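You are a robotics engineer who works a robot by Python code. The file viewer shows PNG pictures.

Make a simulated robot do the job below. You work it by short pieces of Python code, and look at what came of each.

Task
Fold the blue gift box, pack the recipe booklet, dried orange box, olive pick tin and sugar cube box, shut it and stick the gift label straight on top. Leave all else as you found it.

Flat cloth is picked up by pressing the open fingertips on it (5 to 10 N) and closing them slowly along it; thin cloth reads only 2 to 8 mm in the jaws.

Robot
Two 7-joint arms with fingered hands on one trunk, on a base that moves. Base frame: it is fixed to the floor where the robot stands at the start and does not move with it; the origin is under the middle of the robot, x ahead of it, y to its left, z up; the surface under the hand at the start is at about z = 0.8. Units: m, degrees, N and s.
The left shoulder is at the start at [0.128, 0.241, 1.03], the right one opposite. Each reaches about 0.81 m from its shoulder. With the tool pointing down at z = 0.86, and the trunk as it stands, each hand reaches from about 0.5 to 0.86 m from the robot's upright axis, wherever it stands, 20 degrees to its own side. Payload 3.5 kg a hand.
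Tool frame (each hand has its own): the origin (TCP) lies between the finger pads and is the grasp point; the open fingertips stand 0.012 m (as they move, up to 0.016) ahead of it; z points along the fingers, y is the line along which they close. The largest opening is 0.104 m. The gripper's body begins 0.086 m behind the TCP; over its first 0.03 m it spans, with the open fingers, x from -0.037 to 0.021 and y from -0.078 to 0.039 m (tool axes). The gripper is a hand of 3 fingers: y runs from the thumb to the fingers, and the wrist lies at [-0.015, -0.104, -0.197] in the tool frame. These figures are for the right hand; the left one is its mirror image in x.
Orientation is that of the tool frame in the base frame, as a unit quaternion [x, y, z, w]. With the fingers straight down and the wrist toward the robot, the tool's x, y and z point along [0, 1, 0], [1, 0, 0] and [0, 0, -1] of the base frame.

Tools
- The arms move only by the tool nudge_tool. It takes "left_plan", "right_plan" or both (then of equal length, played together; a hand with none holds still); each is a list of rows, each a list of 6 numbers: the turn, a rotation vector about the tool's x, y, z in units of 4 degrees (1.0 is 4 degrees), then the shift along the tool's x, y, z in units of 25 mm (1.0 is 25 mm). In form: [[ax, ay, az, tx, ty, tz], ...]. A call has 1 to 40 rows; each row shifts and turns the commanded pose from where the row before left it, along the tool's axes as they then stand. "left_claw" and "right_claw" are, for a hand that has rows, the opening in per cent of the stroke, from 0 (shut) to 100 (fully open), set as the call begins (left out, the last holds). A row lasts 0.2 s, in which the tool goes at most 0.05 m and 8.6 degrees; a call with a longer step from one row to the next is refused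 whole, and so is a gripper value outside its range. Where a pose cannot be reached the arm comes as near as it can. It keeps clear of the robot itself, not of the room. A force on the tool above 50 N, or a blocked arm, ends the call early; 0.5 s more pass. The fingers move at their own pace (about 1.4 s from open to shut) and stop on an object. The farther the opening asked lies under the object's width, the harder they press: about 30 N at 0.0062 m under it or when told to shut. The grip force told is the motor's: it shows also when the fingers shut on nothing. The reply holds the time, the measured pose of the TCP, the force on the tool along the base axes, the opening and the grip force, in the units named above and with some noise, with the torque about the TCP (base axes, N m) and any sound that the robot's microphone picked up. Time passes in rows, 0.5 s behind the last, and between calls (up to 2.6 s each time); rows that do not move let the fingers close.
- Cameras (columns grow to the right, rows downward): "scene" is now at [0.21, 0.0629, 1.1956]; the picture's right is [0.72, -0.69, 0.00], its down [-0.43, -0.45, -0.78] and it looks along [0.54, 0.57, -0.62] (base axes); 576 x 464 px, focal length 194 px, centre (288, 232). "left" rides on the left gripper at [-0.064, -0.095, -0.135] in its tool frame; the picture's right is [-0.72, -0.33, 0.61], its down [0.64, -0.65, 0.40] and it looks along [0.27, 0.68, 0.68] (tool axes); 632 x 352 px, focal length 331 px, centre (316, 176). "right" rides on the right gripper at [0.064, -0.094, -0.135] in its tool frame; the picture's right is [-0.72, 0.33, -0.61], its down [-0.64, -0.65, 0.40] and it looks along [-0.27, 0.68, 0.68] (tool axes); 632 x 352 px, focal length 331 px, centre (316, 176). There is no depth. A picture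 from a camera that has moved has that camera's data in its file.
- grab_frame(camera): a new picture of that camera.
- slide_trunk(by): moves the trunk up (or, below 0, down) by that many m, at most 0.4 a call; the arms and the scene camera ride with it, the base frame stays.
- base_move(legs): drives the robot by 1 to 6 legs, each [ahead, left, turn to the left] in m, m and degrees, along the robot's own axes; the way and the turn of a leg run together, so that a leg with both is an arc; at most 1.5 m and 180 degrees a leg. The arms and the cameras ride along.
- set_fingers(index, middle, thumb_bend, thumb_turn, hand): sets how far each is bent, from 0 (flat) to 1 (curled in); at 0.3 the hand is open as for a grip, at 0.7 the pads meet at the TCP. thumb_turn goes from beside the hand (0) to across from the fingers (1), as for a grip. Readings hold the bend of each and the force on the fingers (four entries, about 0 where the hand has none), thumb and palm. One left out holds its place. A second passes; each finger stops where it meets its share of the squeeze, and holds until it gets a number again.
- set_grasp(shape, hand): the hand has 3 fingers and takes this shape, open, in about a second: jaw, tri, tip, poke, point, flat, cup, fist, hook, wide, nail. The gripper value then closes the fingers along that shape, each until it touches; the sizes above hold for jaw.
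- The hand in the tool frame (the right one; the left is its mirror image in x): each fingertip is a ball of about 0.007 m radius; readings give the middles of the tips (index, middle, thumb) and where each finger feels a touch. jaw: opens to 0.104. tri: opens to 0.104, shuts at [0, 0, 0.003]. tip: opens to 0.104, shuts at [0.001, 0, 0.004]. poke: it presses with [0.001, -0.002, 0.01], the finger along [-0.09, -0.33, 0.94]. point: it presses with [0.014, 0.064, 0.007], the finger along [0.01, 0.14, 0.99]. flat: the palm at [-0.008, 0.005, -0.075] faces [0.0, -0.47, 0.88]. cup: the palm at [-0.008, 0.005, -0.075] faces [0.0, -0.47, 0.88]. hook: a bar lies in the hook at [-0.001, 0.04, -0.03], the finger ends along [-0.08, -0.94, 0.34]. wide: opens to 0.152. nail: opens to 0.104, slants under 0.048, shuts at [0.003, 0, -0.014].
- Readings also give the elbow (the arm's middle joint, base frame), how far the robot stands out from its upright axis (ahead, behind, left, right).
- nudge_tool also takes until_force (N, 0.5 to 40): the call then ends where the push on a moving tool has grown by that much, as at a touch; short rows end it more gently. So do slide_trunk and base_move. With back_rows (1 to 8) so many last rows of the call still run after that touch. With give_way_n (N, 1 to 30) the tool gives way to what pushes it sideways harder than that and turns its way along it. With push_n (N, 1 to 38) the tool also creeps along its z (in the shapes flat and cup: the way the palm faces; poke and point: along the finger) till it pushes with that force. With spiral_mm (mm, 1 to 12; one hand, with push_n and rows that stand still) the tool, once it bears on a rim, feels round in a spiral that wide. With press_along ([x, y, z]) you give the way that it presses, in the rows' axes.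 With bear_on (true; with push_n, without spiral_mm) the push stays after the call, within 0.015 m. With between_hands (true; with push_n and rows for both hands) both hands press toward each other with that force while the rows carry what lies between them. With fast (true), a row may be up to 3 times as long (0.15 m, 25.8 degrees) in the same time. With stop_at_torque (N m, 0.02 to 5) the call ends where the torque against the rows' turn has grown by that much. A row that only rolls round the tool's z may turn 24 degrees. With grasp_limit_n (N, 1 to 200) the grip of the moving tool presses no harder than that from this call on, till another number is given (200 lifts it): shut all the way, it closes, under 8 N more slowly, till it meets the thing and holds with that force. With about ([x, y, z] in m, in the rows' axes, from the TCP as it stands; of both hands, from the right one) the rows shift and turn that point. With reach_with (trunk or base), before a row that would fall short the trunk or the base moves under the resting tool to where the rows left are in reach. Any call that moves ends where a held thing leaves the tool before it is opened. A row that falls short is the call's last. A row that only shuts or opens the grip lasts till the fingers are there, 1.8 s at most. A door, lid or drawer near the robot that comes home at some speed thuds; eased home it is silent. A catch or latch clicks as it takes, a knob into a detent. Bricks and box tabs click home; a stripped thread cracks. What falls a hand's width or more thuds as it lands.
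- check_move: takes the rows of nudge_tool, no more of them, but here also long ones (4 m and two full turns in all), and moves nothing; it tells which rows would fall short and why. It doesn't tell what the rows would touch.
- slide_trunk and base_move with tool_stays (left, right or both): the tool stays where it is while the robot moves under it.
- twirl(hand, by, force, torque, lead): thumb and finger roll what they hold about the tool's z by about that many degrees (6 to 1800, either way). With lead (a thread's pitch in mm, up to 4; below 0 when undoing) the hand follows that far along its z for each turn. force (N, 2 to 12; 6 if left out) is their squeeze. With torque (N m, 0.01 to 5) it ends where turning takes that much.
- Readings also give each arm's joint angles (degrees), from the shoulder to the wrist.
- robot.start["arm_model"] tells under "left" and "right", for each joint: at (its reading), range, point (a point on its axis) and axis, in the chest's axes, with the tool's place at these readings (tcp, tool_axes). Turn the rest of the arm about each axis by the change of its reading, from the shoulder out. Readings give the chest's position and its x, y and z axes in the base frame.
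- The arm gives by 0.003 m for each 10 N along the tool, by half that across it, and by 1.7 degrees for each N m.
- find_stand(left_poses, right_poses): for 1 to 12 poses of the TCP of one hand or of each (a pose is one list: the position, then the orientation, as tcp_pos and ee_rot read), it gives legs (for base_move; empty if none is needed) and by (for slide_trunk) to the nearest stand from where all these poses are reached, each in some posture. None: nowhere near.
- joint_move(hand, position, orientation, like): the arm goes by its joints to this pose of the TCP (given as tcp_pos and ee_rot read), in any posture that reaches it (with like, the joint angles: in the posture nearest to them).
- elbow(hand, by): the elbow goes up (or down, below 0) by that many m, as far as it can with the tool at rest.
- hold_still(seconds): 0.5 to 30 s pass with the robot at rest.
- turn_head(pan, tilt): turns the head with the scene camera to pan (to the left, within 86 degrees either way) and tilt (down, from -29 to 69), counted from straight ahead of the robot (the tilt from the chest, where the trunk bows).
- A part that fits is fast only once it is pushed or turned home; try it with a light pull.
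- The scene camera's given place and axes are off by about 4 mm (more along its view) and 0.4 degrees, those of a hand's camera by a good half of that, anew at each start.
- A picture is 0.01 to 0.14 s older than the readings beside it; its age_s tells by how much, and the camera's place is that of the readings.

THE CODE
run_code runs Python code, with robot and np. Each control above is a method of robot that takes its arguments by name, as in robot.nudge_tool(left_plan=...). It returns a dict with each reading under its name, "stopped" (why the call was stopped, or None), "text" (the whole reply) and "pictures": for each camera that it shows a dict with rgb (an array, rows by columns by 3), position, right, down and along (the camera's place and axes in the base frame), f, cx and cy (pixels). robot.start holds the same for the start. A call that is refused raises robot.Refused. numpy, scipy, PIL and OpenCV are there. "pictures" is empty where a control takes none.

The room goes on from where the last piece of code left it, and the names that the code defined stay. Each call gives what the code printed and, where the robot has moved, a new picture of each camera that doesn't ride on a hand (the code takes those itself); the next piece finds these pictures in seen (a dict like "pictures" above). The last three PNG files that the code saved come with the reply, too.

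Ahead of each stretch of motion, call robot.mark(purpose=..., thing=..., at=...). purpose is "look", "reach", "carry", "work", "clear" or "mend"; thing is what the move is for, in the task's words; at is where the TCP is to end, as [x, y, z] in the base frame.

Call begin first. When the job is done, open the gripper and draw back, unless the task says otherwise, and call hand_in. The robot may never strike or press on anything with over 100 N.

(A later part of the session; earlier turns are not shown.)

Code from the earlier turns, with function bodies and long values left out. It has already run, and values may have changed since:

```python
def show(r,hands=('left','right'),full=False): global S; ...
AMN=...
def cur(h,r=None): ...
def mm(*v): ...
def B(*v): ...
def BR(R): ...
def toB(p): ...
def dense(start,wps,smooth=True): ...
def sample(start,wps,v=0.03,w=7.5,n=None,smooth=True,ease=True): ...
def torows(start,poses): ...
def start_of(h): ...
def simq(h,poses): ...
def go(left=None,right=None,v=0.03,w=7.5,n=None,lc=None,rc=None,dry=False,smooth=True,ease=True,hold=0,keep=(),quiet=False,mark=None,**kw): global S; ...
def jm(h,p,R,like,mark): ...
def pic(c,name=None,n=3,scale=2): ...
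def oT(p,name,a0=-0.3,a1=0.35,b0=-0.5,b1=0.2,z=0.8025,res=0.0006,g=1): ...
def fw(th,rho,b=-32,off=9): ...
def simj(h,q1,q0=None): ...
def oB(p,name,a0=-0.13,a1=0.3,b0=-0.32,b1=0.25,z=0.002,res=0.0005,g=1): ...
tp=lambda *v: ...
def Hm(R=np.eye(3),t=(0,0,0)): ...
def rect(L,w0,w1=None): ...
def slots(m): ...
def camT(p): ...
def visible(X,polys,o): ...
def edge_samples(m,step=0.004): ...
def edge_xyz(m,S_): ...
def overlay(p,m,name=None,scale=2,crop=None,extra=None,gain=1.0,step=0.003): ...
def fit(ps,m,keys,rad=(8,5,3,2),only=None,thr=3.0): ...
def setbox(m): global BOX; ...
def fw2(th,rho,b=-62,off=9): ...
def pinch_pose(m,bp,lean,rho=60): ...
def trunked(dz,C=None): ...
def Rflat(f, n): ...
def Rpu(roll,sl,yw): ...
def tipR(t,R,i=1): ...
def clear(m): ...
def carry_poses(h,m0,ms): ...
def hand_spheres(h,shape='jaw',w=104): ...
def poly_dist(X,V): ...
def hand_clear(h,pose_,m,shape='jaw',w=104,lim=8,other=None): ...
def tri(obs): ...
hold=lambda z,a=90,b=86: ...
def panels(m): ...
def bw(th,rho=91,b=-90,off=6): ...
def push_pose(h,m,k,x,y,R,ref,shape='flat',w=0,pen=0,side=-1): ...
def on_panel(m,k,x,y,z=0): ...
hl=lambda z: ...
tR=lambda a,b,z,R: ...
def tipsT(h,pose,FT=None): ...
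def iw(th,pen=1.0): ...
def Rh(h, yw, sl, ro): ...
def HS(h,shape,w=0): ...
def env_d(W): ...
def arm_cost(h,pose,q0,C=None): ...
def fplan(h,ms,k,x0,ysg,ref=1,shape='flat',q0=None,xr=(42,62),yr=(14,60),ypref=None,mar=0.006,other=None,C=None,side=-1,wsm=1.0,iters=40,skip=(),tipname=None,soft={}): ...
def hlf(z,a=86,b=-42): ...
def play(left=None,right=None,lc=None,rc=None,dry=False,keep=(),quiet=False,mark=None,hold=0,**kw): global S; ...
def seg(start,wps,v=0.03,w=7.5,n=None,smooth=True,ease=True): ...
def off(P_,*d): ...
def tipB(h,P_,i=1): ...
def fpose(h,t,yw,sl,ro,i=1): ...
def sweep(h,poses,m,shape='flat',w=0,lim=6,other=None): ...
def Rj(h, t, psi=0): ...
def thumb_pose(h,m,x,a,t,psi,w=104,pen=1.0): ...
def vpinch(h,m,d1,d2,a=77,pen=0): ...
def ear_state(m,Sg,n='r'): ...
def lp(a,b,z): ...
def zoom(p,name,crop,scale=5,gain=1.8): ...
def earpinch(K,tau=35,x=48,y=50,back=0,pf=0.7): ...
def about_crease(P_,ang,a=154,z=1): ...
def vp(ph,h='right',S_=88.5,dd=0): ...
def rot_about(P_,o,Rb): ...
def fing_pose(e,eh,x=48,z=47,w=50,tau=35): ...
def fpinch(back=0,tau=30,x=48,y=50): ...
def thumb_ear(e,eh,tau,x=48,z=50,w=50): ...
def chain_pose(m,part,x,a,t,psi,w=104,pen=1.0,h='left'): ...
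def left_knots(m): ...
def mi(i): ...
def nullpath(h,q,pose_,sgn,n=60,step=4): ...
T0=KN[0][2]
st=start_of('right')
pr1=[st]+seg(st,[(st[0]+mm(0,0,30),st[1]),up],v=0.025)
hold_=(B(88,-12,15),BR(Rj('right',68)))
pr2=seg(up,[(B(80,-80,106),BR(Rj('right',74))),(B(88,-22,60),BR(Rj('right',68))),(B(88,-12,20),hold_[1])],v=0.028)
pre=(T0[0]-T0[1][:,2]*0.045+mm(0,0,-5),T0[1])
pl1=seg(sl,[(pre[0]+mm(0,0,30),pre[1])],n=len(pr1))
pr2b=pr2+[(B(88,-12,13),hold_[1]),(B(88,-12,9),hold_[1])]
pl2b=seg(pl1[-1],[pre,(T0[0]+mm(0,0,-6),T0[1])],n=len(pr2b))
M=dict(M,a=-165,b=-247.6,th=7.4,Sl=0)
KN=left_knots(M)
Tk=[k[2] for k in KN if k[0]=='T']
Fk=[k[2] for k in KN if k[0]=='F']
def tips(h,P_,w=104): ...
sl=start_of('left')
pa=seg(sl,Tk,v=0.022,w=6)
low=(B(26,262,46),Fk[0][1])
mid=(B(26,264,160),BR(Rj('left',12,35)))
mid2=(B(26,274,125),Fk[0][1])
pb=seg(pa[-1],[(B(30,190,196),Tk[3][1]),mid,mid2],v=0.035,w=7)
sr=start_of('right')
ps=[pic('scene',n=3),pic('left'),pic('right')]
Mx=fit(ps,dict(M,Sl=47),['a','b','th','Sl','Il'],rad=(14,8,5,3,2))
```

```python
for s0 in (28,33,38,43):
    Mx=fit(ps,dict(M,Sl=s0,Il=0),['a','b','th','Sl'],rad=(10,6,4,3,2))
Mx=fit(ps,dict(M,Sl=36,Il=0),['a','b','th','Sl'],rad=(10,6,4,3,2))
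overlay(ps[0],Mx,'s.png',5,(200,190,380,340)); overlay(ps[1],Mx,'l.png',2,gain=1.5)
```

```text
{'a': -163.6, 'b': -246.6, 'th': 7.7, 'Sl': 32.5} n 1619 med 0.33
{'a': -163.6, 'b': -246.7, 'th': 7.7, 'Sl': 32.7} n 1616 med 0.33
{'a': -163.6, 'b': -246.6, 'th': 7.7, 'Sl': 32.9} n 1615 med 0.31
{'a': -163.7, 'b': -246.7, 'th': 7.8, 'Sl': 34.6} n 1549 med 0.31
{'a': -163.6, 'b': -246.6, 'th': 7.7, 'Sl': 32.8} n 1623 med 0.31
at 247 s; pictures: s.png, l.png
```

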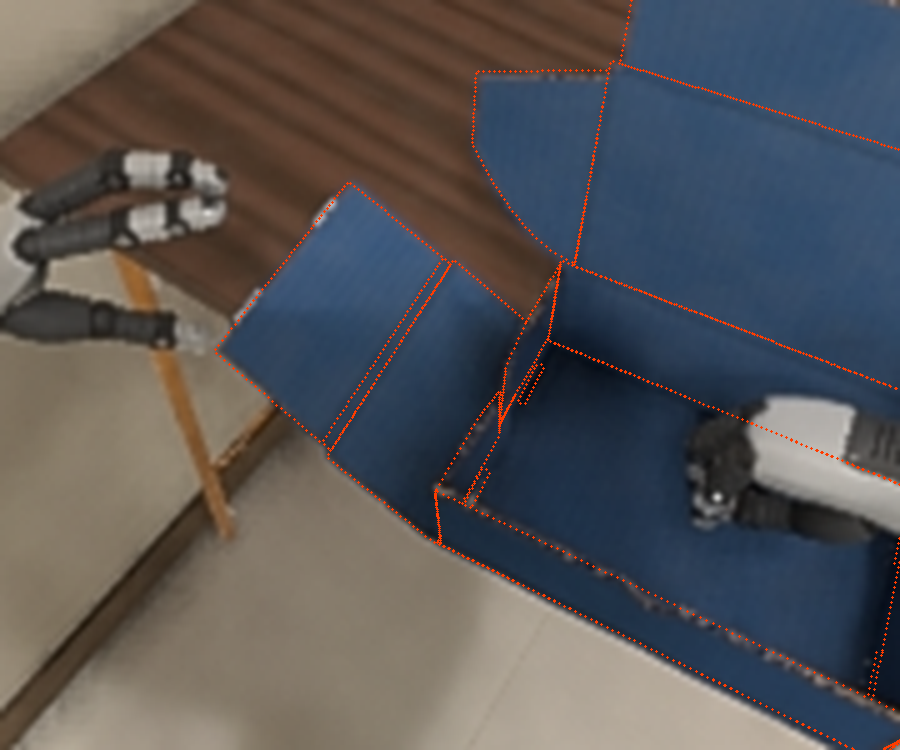

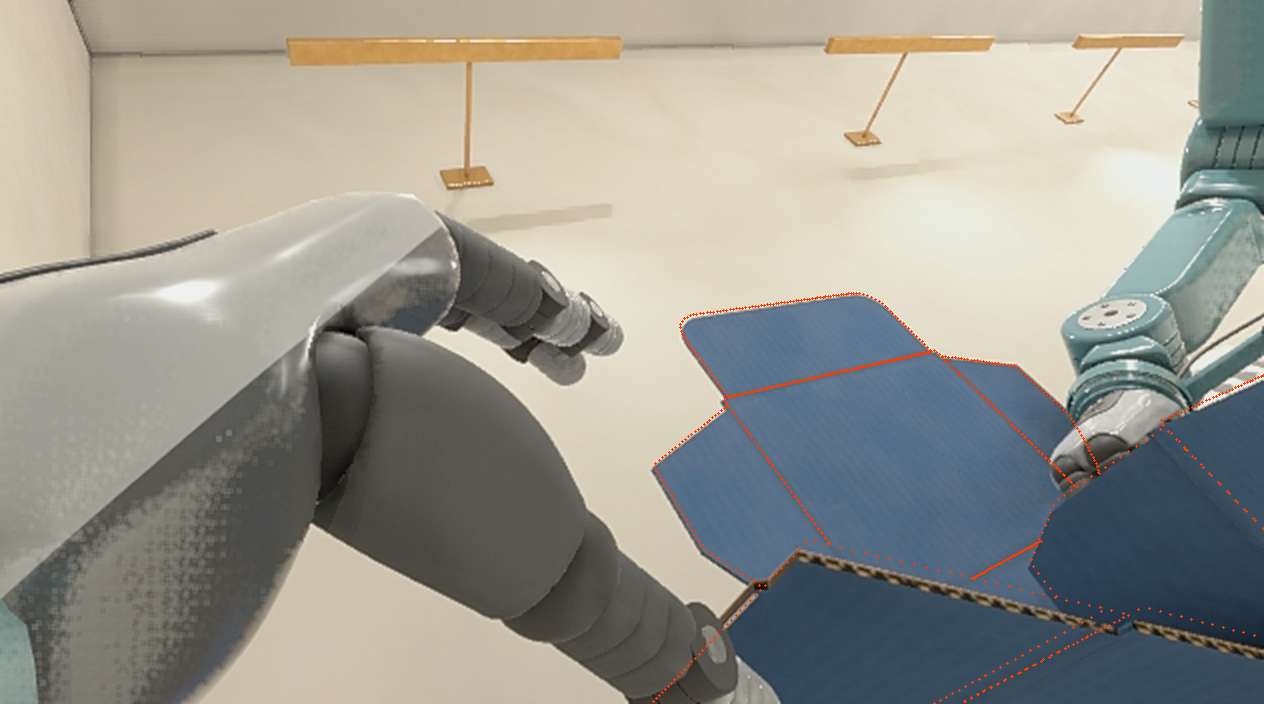

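```python
M=dict(Mx); setbox(M)
FK=[]
for Sg,ph,x,a,t,psi in [(33,0,64,28,12,36),(50,0,62,34,12,33),(70,0,60,52,12,26),(89,0,60,74,13,18),(90,20,60,80,18,11),(90,42,60,80,26,5)]:
    m_=dict(M,Sl=Sg,Il=ph); P_=chain_pose(m_,'fing',x,a,t,psi); FK.append((m_,P_))
    print(Sg,ph,np.round(toB(P_[0])),tips('left',P_),hand_clear('left',P_,m_,'jaw',104,8,other=('right',cur('right'),'jaw',0)))
sl=start_of('left')
low1=(B(22,290,60),FK[0][1][1]); low=(B(20,288,14),FK[0][1][1])
pa=seg(sl,[low1,low,off(FK[0][1],0,6,-4)],v=0.03)
sweep('left',pa,M,'jaw',104,6)
pb=seg(pa[-1],[k[1] for k in FK[:4]],v=0.022,w=6)
pc=seg(pb[-1],[k[1] for k in FK[4:]],v=0.012,w=4)
print(len(pa),len(pb),len(pc))
play(left=pa+pb+pc,dry=True)
for q,pts in simq('left',pa+pb+pc)[::3]: print(np.round(q),np.round(pts[5]*1000))
print(AMN['left']['rg'].tolist())
```

```text
33 0 [ 17. 262.  18.] (array([ 26., 249.,  75.]), array([ 11., 270., -40.])) {'index-Il': 2, 'indextip-Il': -1, 'middle-Il': 6, 'middletip-Il': 4}
50 0 [ 23. 234.  51.] (array([ 32., 221., 108.]), array([ 18., 243.,  -7.])) {'index-Il': 5, 'indextip-Il': -1, 'middletip-Il': 6}
70 0 [ 43. 192.  78.] (array([ 50., 178., 135.]), array([ 39., 201.,  20.])) {'indextip-Il': -1, 'middletip-Il': 6}
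89 0 [ 66. 146.  91.] (array([ 72., 130., 147.]), array([ 63., 156.,  33.])) {'indextip-Il': -1, 'middletip-Il': 4}
90 20 [ 73. 126.  92.] (array([ 78., 105., 147.]), array([ 70., 142.,  35.])) {'indextip-Il': -1, 'middletip-Il': 2}
90 42 [ 75. 111.  85.] (array([ 78.,  82., 137.]), array([ 73., 134.,  31.])) {'thumbtip-Sl': 7, 'indextip-Il': -1, 'middletip-Il': 0}
left 5 [ 17. 268.  14.] {'indextip-Il': 5}
6 9 6
left model: err 0.0000 q [ 31.  14. -15.  69. 120. -89. -92.] elbow [-409.   30.  115.] wrist [-139.   94.   79.]
CHECK 21 rows: every row is in reach
left fingertips at the last pose, as now bent (base frame): [[0.212, 0.352, 0.937], [0.228, 0.356, 0.938], [0.203, 0.405, 0.833]]
left model: err 0.0000 q [ 31.  14. -15.  69. 120. -89. -92.] elbow [-409.   30.  115.] wrist [-139.   94.   79.]
[  9.  20.  14.  81. 135. -86. -96.] [-308.  203.   52.]
[  14.   20.   11.   58.  134.  -96. -110.] [-319.  209.  -28.]
[  11.   17.   10.   61.  133.  -94. -112.] [-318.  178.  -39.]
[  10.   15.    7.   74.  131.  -88. -104.] [-285.  153.    3.]
[ 17.  13.   0.  74. 129. -87. -99.] [-228.  124.   27.]
[ 22.  12.  -5.  71. 126. -88. -97.] [-189.  106.   40.]
[ 29.  14. -12.  69. 122. -89. -94.] [-152.   98.   67.]
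[[-66.0, 170.0], [-23.0, 147.0], [-147.0, 147.0], [2.0, 144.0], [-164.0, 164.0], [-115.0, 115.0], [-172.0, 172.0]]
at 247 s; pictures: scene
```

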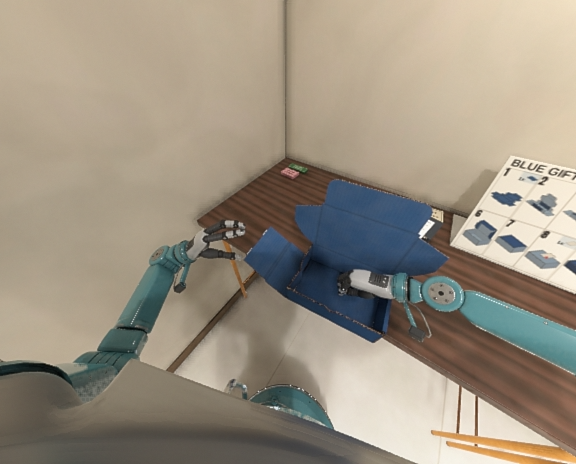

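```python
r=play(left=pa+pb,mark=('work','blue gift box','left'),keep=('left',)); show(r,('right',))
ps=[pic('scene',n=3),pic('left'),pic('right')]
Mx=fit(ps,dict(M,Sl=89,Il=0),['a','b','th','Sl','Il','F','K'],rad=(8,5,3,2))
overlay(ps[0],Mx,'s.png',4,(220,150,470,370)); overlay(ps[1],Mx,'l.png',2,gain=1.5); overlay(ps[2],Mx,'r.png',2,gain=1.5)
```

```text
t 250.7 stopped: None
left T [-118.1  -92.1   92.8] y [ 0.09 -0.21  0.97] z [ 0.42 -0.88 -0.23] F [-0.2  0.6  1. ] w 0.1014 gf 0.1 ff [0.8, 0.0, 0.1, 0.0, 0.0, 0.1]
   q [20.8, 12.0, -3.4, 71.9, 126.9, -87.7, -98.1] elbowT [-452.    8.   92.] tipsT [[-116.5, -110.5, 149.5], [-101.6, -103.2, 149.1], [-123.2, -80.5, 34.1]]
   * left_touch [[-0.0094, 0.0628, 0.0078], None, None]
   * left joints allow a turn about the tool's z of [90.0, -80.0]
t 250.7 stopped: None
right T [ -76.  -248.8   11.4] y [-0.11  0.92  0.38] z [-0.03  0.38 -0.92] F [ 2.3 -2.2 14.7] w 0.0 gf 30.5 ff [0.0, 0.0, 0.0, 0.1, 0.0, 0.0]
   q [62.4, 49.6, -86.5, 105.1, 105.6, -20.9, -53.0] elbowT [-118. -671.  248.] tipsT [[-82.6, -244.6, 8.7], [-66.8, -245.4, 10.5], [-75.7, -247.1, 11.6]]
   * left_touch [[-0.0094, 0.0628, 0.0078], None, None]
   * left joints allow a turn about the tool's z of [90.0, -80.0]
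{'a': -164.6, 'b': -247.0, 'th': 7.7, 'Sl': 94.9, 'Il': -9.3, 'F': 86.9, 'K': 88.0} n 1430 med 0.32
at 251 s; pictures: scene, s.png, l.png, r.png
```

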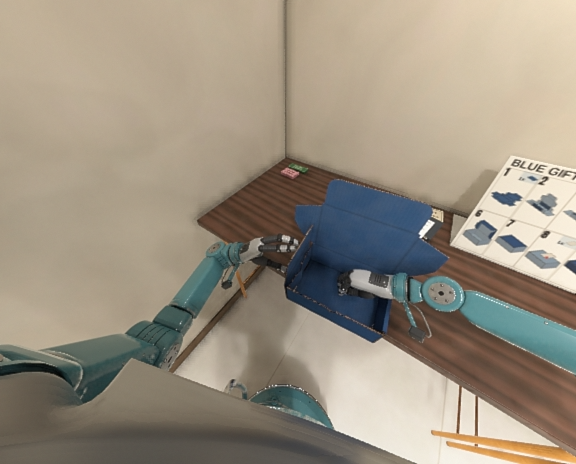

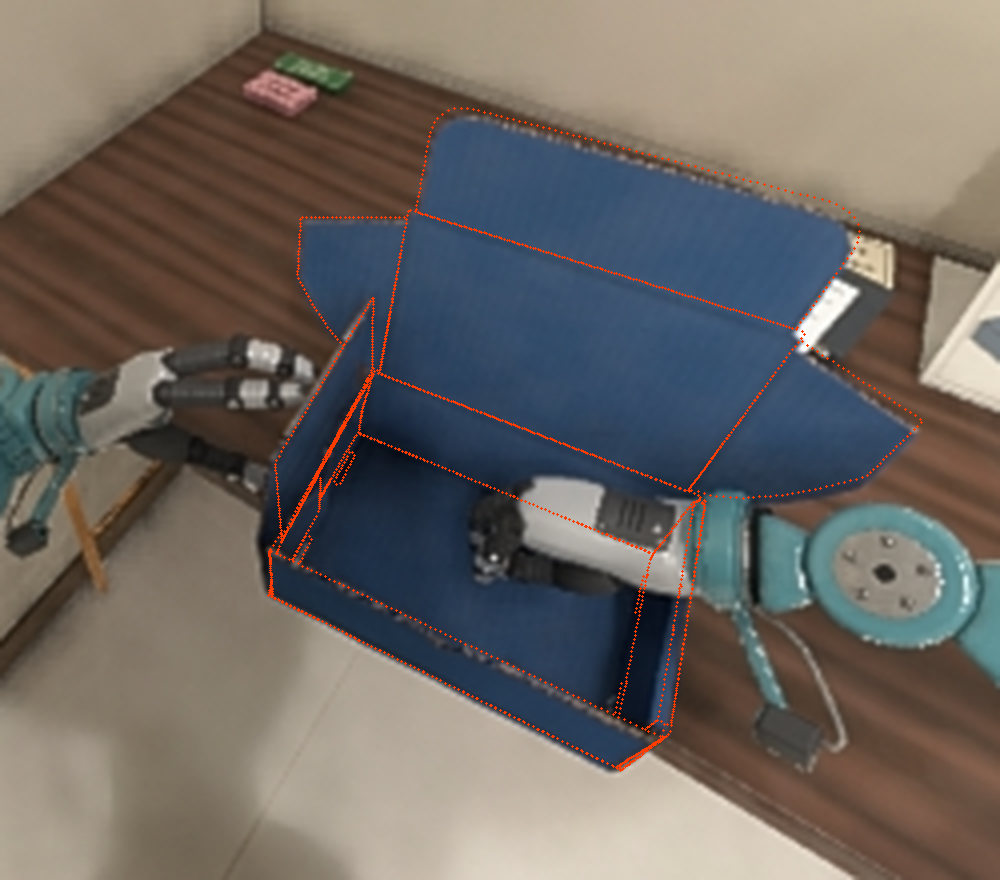

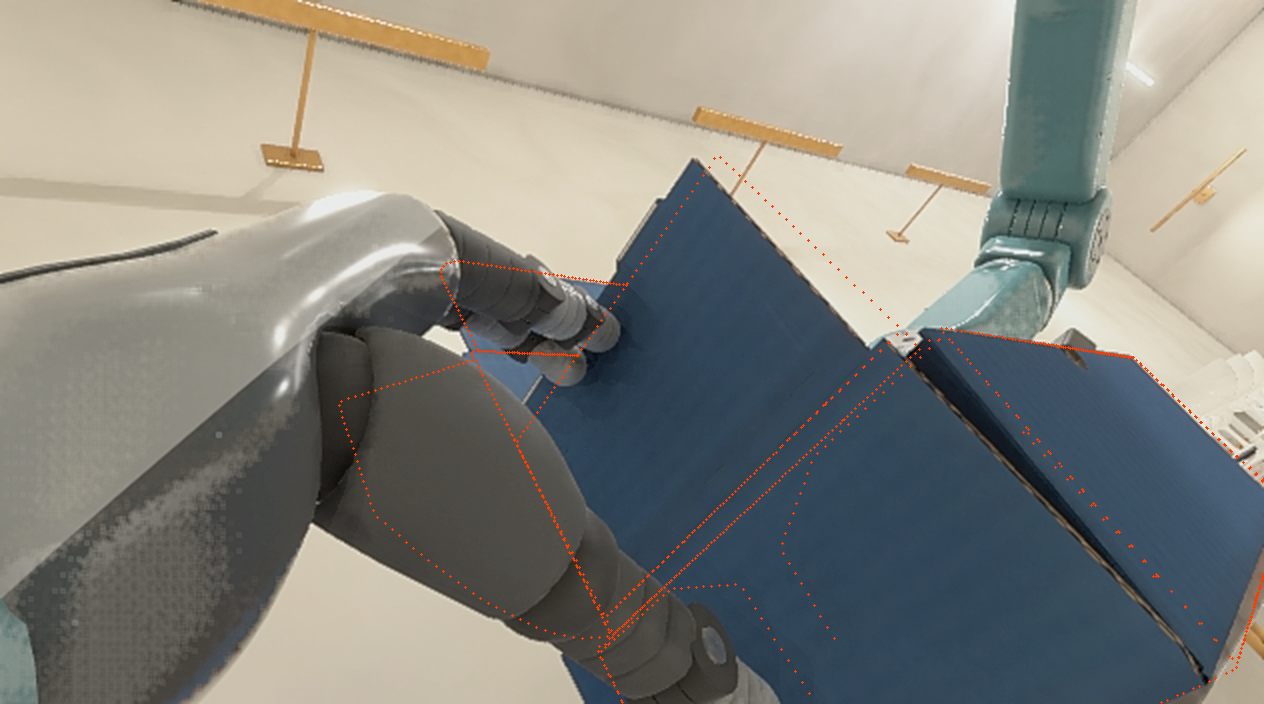

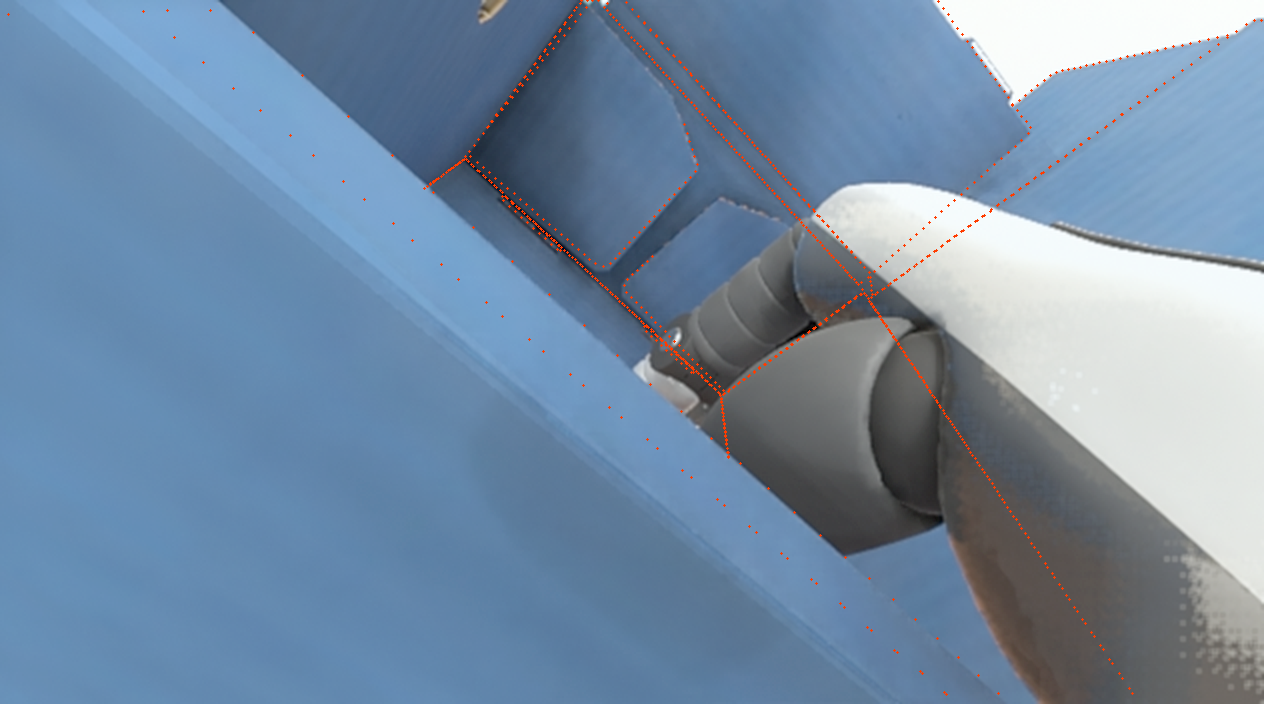

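```python
r=play(left=pc,mark=('work','blue gift box','left'),keep=('left',)); show(r,('right',))
ps=[pic('scene',n=3),pic('left'),pic('right')]
Mx=fit(ps,dict(M,Sl=90,Il=40),['a','b','th','Sl','Il','F','K'],rad=(8,5,3,2))
overlay(ps[0],Mx,'s.png',4,(220,150,470,370)); overlay(ps[1],Mx,'l.png',2,gain=1.5); overlay(ps[2],Mx,'r.png',2,gain=1.2)
```

```text
t 252.3 stopped: None
left T [-105.4 -127.5   86.2] y [ 0.09 -0.42  0.9 ] z [ 0.2  -0.88 -0.43] F [-0.   1.5  0.5] w 0.101 gf 0.0 ff [0.6, 1.3, 0.1, 0.0, 0.0, 0.0]
   q [30.9, 13.1, -13.0, 68.9, 118.2, -90.3, -91.6] elbowT [-406.   24.  114.] tipsT [[-104.0, -156.2, 136.9], [-89.2, -153.6, 137.4], [-110.7, -102.9, 31.7]]
   * left_touch [[-0.0065, 0.0555, 0.0082], [0.0066, 0.0626, 0.0117], None]
   * left joints allow a turn about the tool's z of [90.0, -240.0]
t 252.3 stopped: None
right T [ -76.  -248.8   11.4] y [-0.11  0.92  0.38] z [-0.03  0.38 -0.92] F [ 1.9 -2.  15. ] w 0.0 gf 29.9 ff [0.0, 0.1, 0.0, 0.1, 0.0, 0.1]
   q [62.4, 49.6, -86.5, 105.2, 105.6, -20.9, -53.0] elbowT [-118. -671.  248.] tipsT [[-82.6, -244.6, 8.7], [-66.8, -245.4, 10.5], [-75.7, -247.1, 11.6]]
   * left_touch [[-0.0065, 0.0555, 0.0082], [0.0066, 0.0626, 0.0117], None]
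   * left joints allow a turn about the tool's z of [90.0, -240.0]
{'a': -162.6, 'b': -246.1, 'th': 7.3, 'Sl': 89.6, 'Il': 39.4, 'F': 85.5, 'K': 89.0} n 1436 med 0.26
at 252 s; pictures: scene, s.png, l.png, r.png
```

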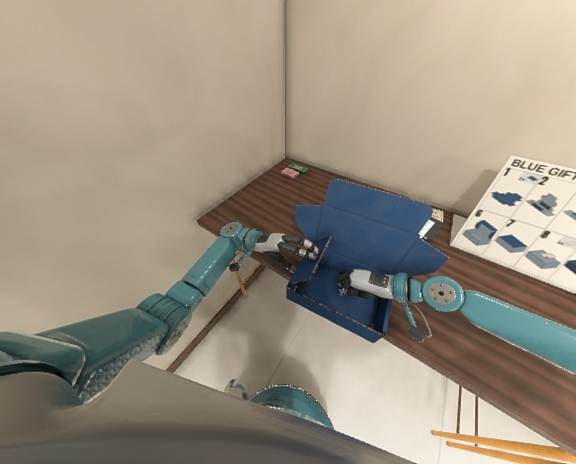

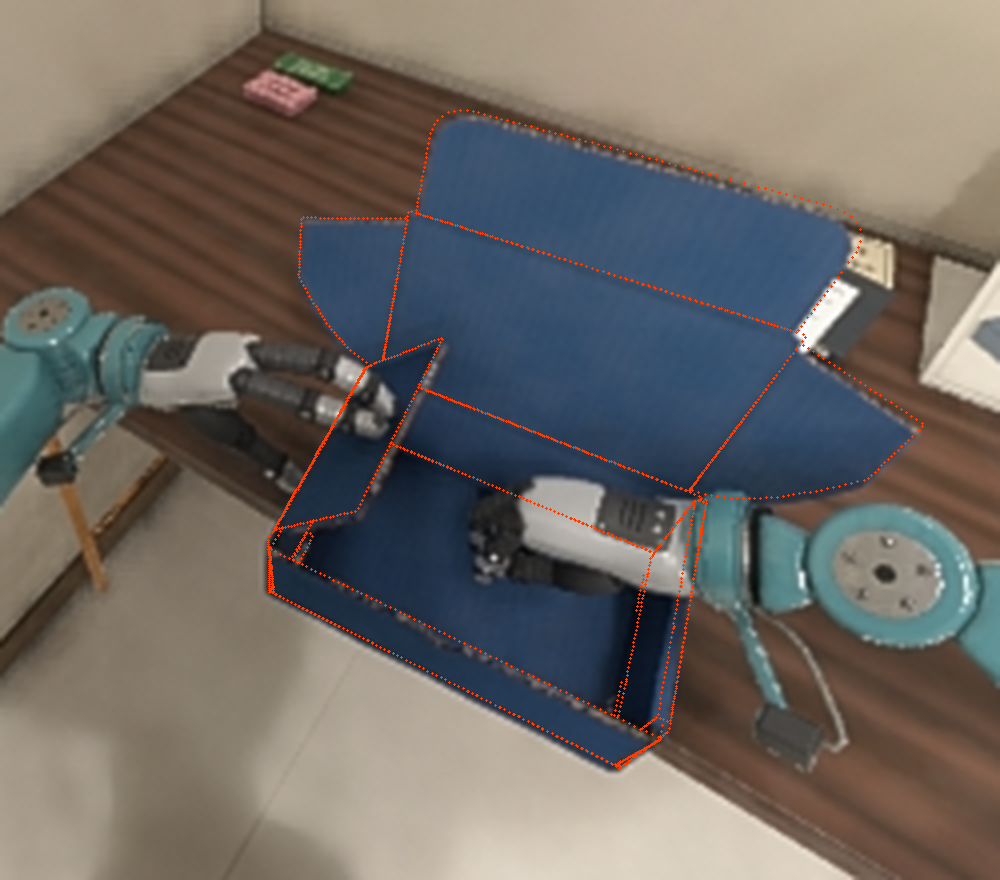

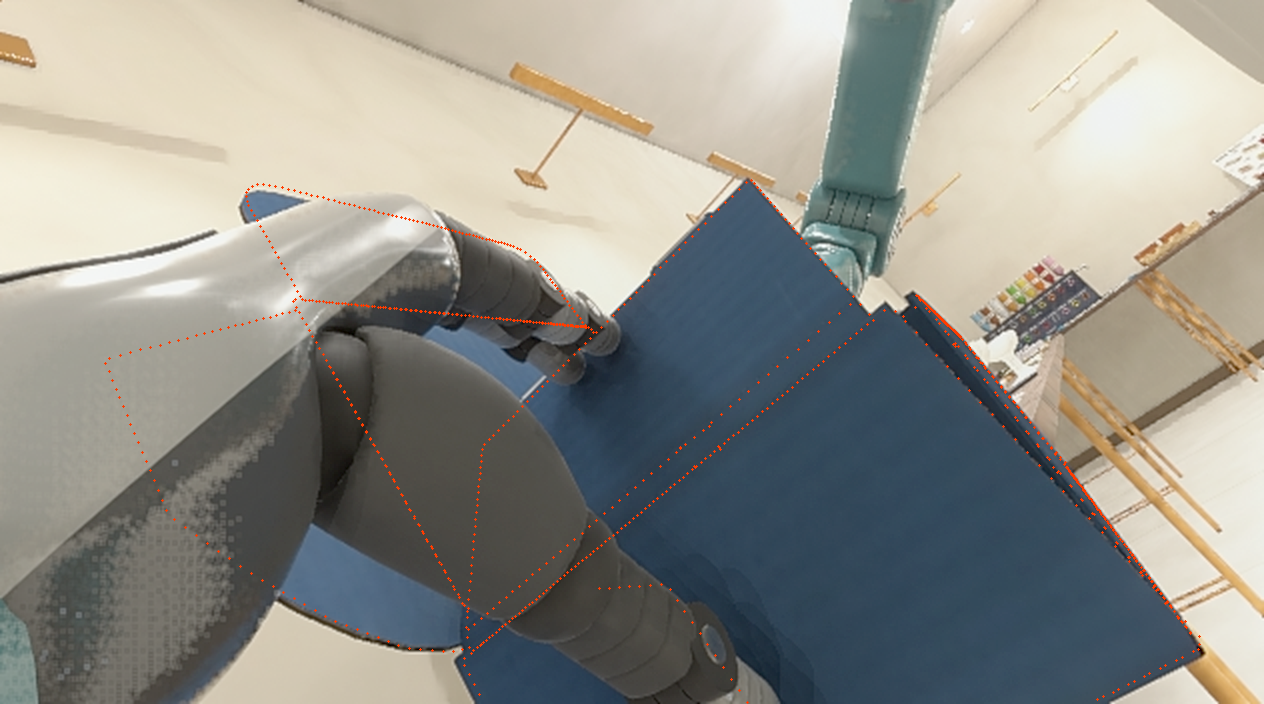

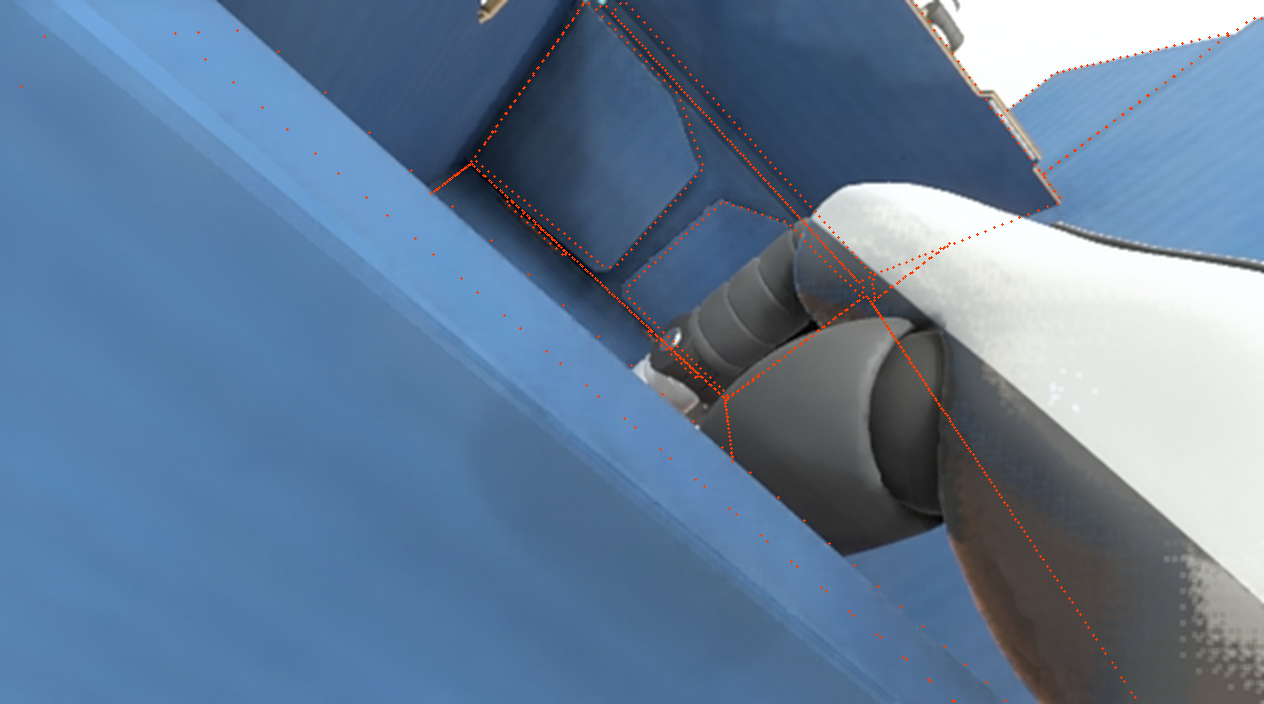

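```python
M=dict(Mx,a=-163.4,b=-246.4,th=7.5); setbox(M)
for ph in (40,60,75,90,105,118,135,150,165,180):
    P_,w,t=vp(ph,'left') if ph>=70 else vpinch('left',dict(M,Sl=88.5,Il=ph),46,56)
    print(ph,np.round(toB(P_[0]),1),round(w,1),round(t,1),tips('left',P_,w),hand_clear('left',P_,dict(M,Sl=88.5,Il=ph),'jaw',w,4,other=('right',cur('right'),'jaw',0)))
print(np.round(toB(cur('left')[0]),1))
```

```text
40 [ 77.  112.2  86.4] 93.6 20.6 (array([ 77.,  90., 136.]), array([ 77., 129.,  35.])) {'thumbtip-EKl': 3, 'thumbtip-Sl': 0, 'indextip-Il': -1, 'middletip-Il': -1}
60 [ 77.  104.   80.3] 88.7 31.5 (array([ 77.,  74., 122.]), array([ 77., 129.,  35.])) {'thumbtip-EKl': 3, 'thumbtip-Sl': 0, 'indextip-Il': -1, 'middletip-Il': -1}
75 [ 77.  103.3  75.8] 72.4 39.3 (array([ 77.,  73., 107.]), array([ 77., 129.,  41.])) {'thumbtip-EKl': 3, 'thumbtip-Sl': 0, 'indextip-Il': -1, 'middletip-Il': -1}
90 [ 77.  100.5  69.2] 67.6 47.0 (array([77., 68., 94.]), array([ 77., 129.,  40.])) {'thumbtip-EKl': 3, 'thumbtip-Sl': 0, 'indextip-Il': -1, 'middletip-Il': -1}
105 [77.  99.3 62. ] 61.2 54.6 (array([77., 67., 81.]), array([ 77., 129.,  38.])) {'thumbtip-EKl': 3, 'thumbtip-Sl': 0, 'indextip-Il': -1, 'middletip-Il': -1}
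118 [77.  99.7 55.6] 54.6 61.1 (array([77., 68., 69.]), array([ 77., 128.,  37.])) {'thumbtip-EKl': 3, 'thumbtip-Sl': 0, 'indextip-Il': 0, 'middletip-Il': 0}
135 [ 77.  101.7  46.8] 44.8 69.0 (array([77., 73., 54.]), array([ 77., 128.,  34.])) {'thumbtip-EKl': 3, 'thumbtip-Sl': 0, 'indextip-Il': 0, 'middletip-Il': 0}
150 [ 77.  105.4  39.8] 34.3 75.7 (array([77., 81., 42.]), array([ 77., 128.,  31.])) {'thumbtip-EKl': 3, 'thumbtip-Sl': 0, 'indextip-Il': 0, 'middletip-Il': 0}
165 [ 77.  110.5  33.9] 22.1 81.7 (array([77., 92., 33.]), array([ 77., 128.,  29.])) {'thumbtip-EKl': 3, 'thumbtip-Sl': 0, 'indextip-Il': 0, 'middletip-Il': 0}
180 [ 77.  116.9  29.6] 8.5 86.0 (array([ 77., 105.,  27.]), array([ 77., 128.,  26.])) {'thumbtip-EKl': 2, 'indextip-EFl': 1, 'thumbtip-Sl': 0, 'indextip-Il': 0, 'middletip-Il': 0}
[ 73.  110.4  84.9]
at 252 s; pictures: none, as the robot has not moved
```

```python
def vstage(phs,n,dd=0,db=0):
    K=[vp(ph,'left',dd=dd) for ph in phs]; w=K[-1][1]
    return play(left=seg(start_of('left'),[off(k[0],0,db,0) for k in K],n=n,ease=False),lc=float(np.clip(w/104*100,0,100)),mark=('work','blue gift box','left'),keep=('left',),grasp_limit_n=32)
r=vstage([75,92],4)
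ps=[pic('scene',n=2),pic('left',n=1),pic('right',n=2)]
Mx=fit(ps,dict(M,Sl=90,Il=88),['a','b','th','Sl','Il','F','K'],rad=(10,5,3,2))
overlay(ps[0],Mx,'s.png',4,(220,150,470,370)); overlay(ps[2],Mx,'r.png',2,gain=1.2)
```

```text
t 253.6 stopped: None
left T [-100.7 -135.1   70.7] y [ 0.1  -0.74  0.66] z [ 0.1  -0.66 -0.75] F [0.3 3.9 1.9] w 0.0594 gf 5.3 ff [2.4, 0.0, 0.1, 0.1, 4.1, 0.1]
   q [37.1, 18.1, -23.6, 77.9, 104.1, -85.7, -81.0] elbowT [-391.   53.  133.] tipsT [[-103.0, -167.3, 91.2], [-85.8, -164.7, 94.3], [-103.7, -111.5, 45.4]]
   * left_touch [[-0.0062, 0.034, 0.0096], None, [0.0003, -0.0302, 0.0073]]
   * left joints allow a turn about the tool's z of [110.0, -220.0]
{'a': -165.1, 'b': -245.3, 'th': 7.2, 'Sl': 90.6, 'Il': 89.7, 'F': 87.6, 'K': 88.4} n 1516 med 0.22
at 254 s; pictures: scene, s.png, r.png
```

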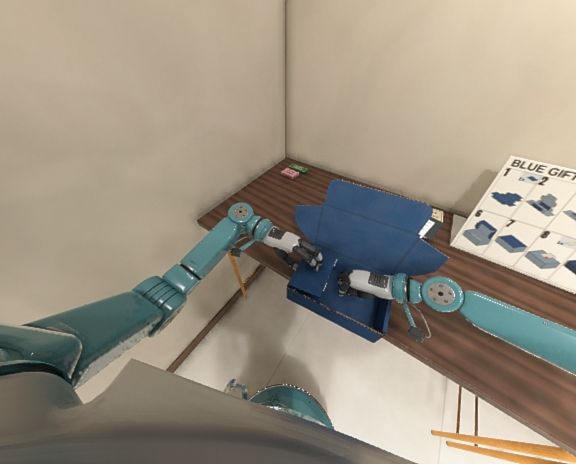

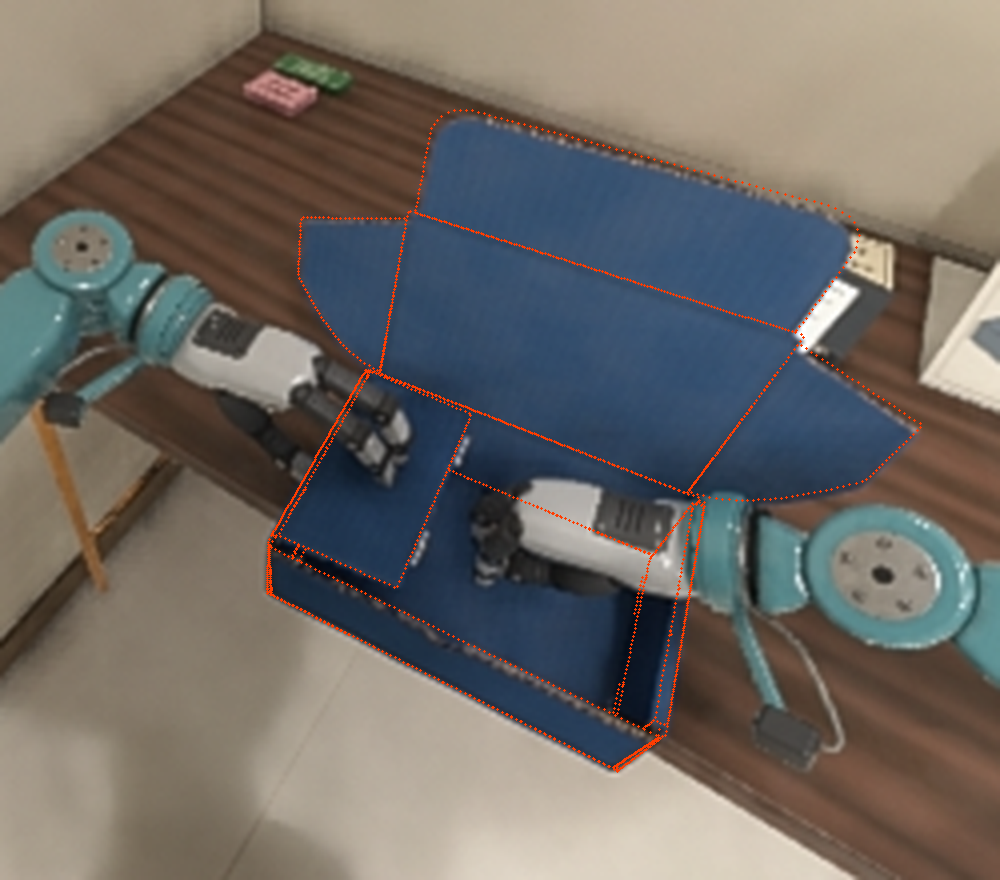

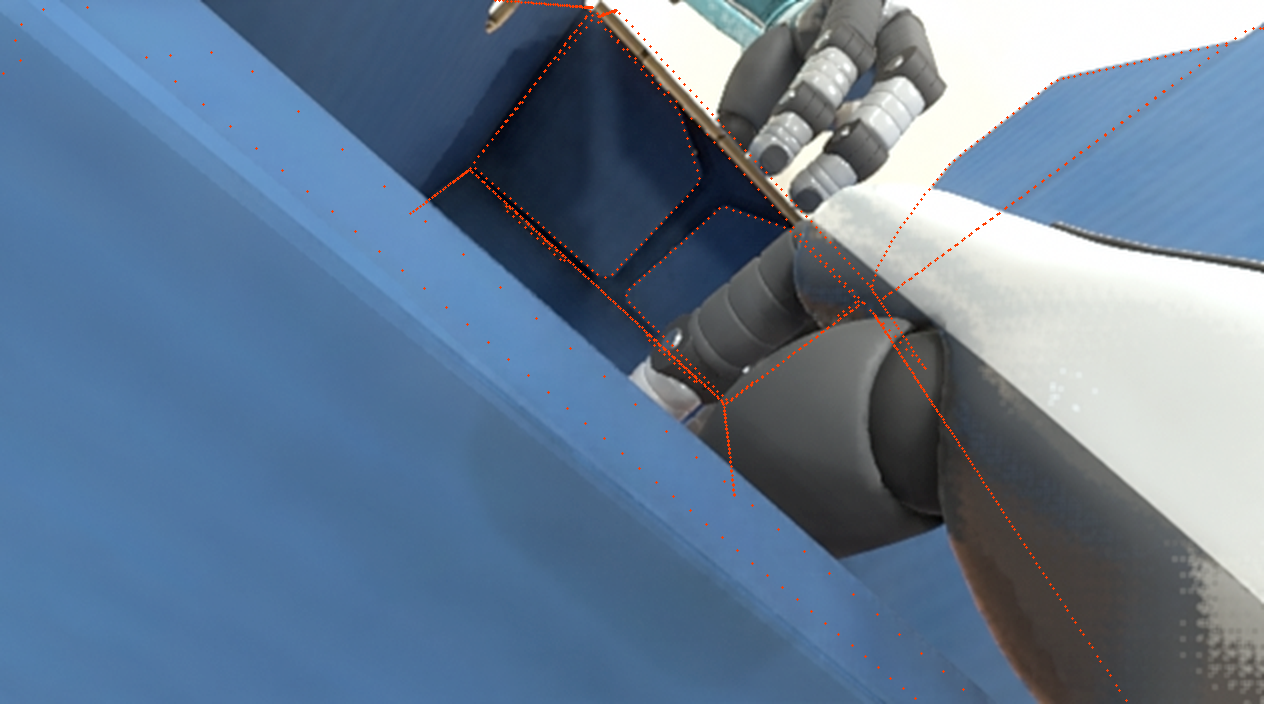

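```python
M=dict(M,a=-164.5,b=-245.8,th=7.3); setbox(M)
r=vstage([110,135],4,db=1)
ps=[pic('scene',n=2),pic('left',n=1),pic('right',n=2)]
Mx=fit(ps,dict(M,Sl=90,Il=133),['a','b','th','Sl','Il','F','K'],rad=(10,5,3,2))
overlay(ps[0],Mx,'s.png',4,(220,150,470,370)); overlay(ps[2],Mx,'r.png',2,gain=1.2)
```

```text
t 255.1 stopped: None
left T [-100.8 -134.    51.1] y [ 0.12 -0.93  0.36] z [ 0.05 -0.35 -0.93] F [1.  0.  3.5] w 0.0443 gf 4.9 ff [3.3, 0.1, 0.0, 0.1, 2.0, 0.0]
   q [41.5, 20.9, -32.4, 87.1, 88.7, -83.4, -68.0] elbowT [-382.   70.  149.] tipsT [[-102.7, -164.8, 58.2], [-85.8, -164.0, 59.3], [-103.4, -110.4, 38.6]]
   * left_touch [[-0.0063, 0.025, 0.0068], None, [0.0003, -0.0204, 0.0053]]
   * right_touch [None, [-0.0087, -0.0011, 0.0053], None]
   * left joints allow a turn about the tool's z of [130.0, -140.0]
{'a': -164.9, 'b': -242.8, 'th': 6.9, 'Sl': 90.1, 'Il': 136.1, 'F': 88.4, 'K': 88.6} n 1439 med 0.3
at 255 s; pictures: scene, s.png, r.png
```

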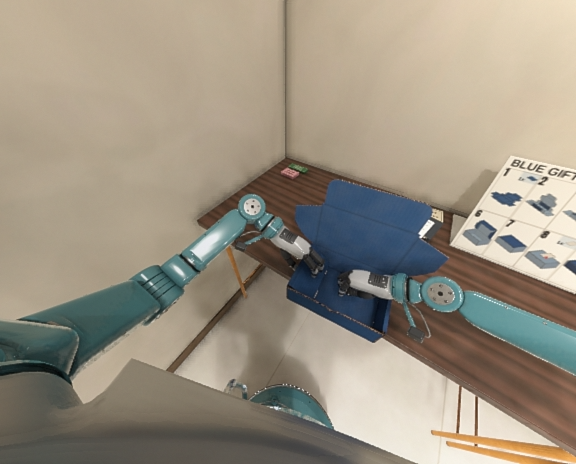

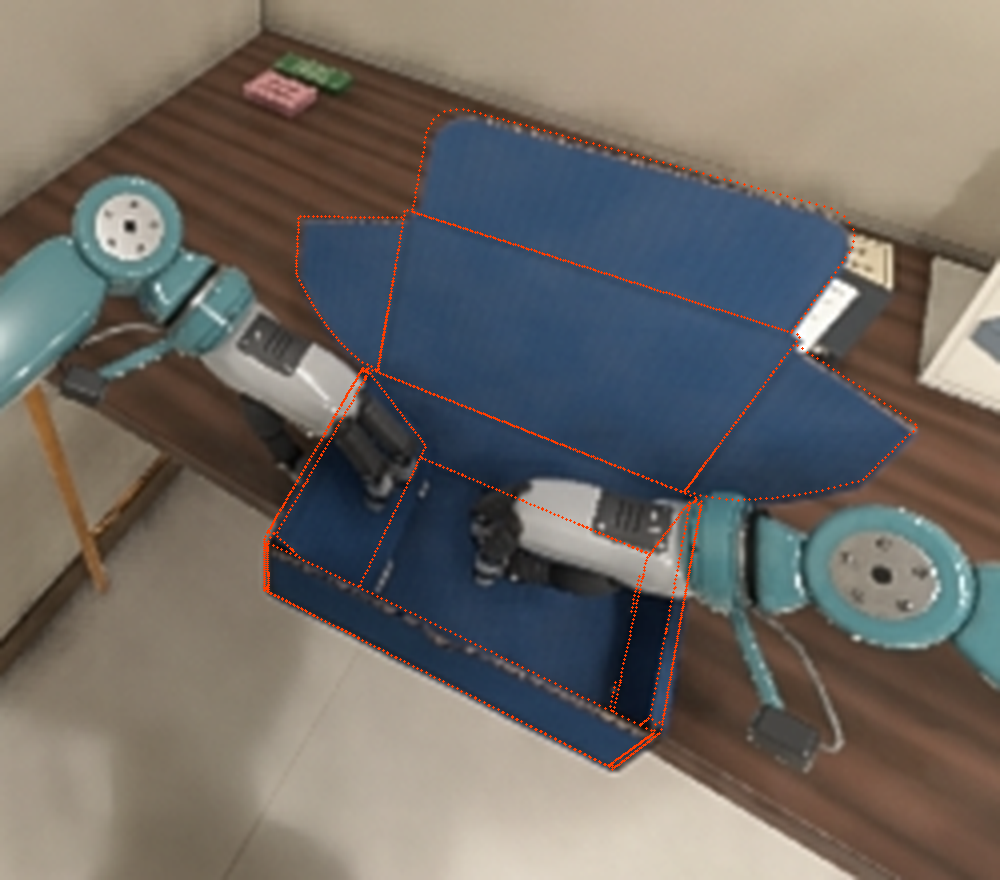

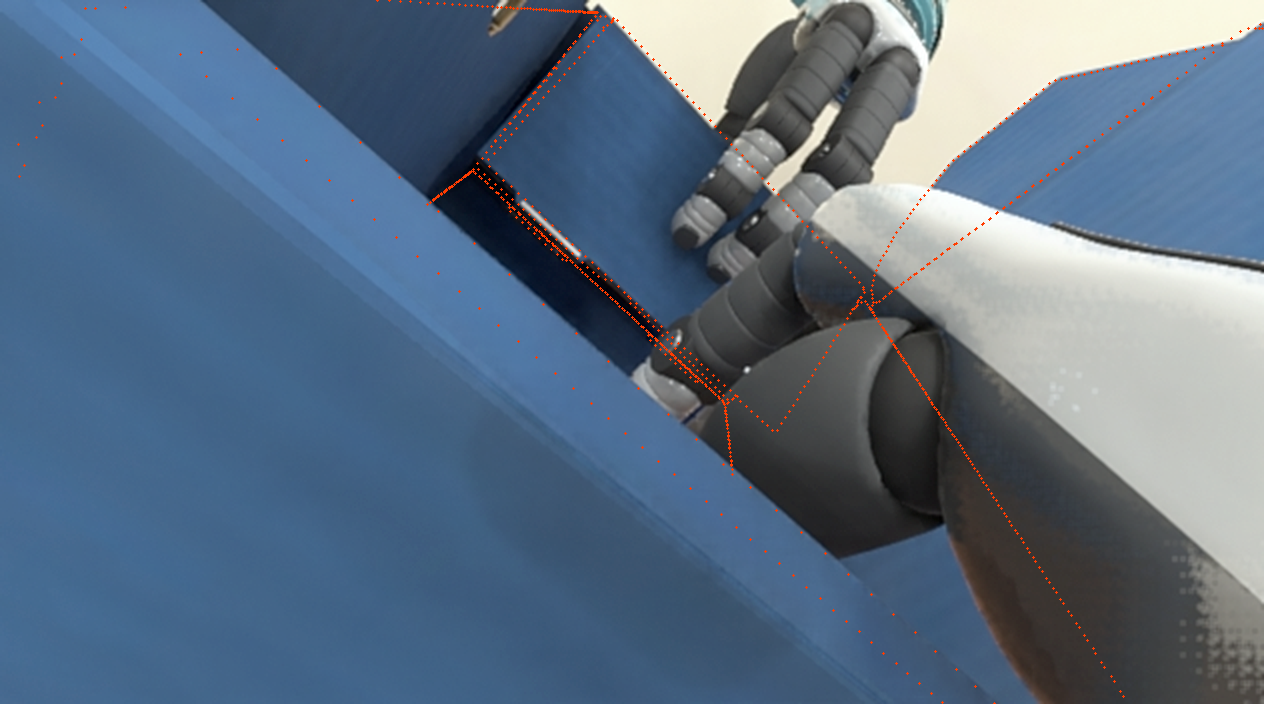

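```python
M=dict(M,a=-164.6,b=-245,th=7.2); setbox(M)
st=start_of('left'); print(np.round(toB(st[0]),1))
e=(B(77,115.5,43),BR(Rj('left',74)))
r=play(left=seg(st,[e],n=3,ease=False),lc=0,hold=4,mark=('work','blue gift box','left'),keep=('left',),grasp_limit_n=32)
ps=[pic('scene',n=2),pic('left',n=1),pic('right',n=2)]
Mx=fit(ps,dict(M,Sl=90,Il=172),['a','b','th','Sl','Il','F','K'],rad=(6,4,3,2))
overlay(ps[0],Mx,'s.png',4,(220,150,470,370)); zoom(ps[2],'r.png',(170,0,470,220),4,1.3)
```

```text
[ 76.8 102.1  46.8]
t 256.4 stopped: stopped in row 4 (left hand): the held thing left the tool; the commanded pose is now the measured one
left T [-103.  -123.    44.9] y [ 0.12 -0.95  0.28] z [ 0.04 -0.28 -0.96] F [ 0.9  1.1 -0.7] w 0.0323 gf 10.2 ff [2.8, 0.3, 0.0, 0.0, 3.7, 0.0]
   q [42.7, 21.9, -34.0, 88.3, 85.8, -84.2, -66.2] elbowT [-379.   75.  153.] tipsT [[-105.7, -147.1, 47.8], [-88.5, -145.7, 49.4], [-104.8, -107.0, 38.0]]
   * left_touch [[-0.0054, 0.0191, 0.005], None, [0.0005, -0.0122, 0.0041]]
   * left joints allow a turn about the tool's z of [130.0, -140.0]
   * stopped in row 4 (left hand) the held thing left the tool; the commanded pose is now the measured one
{'a': -162.9, 'b': -245.9, 'th': 7.2, 'Sl': 87.9, 'Il': 162.3, 'F': 87.7, 'K': 89.3} n 1265 med 0.3
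at 257 s; pictures: scene, s.png, r.png
```

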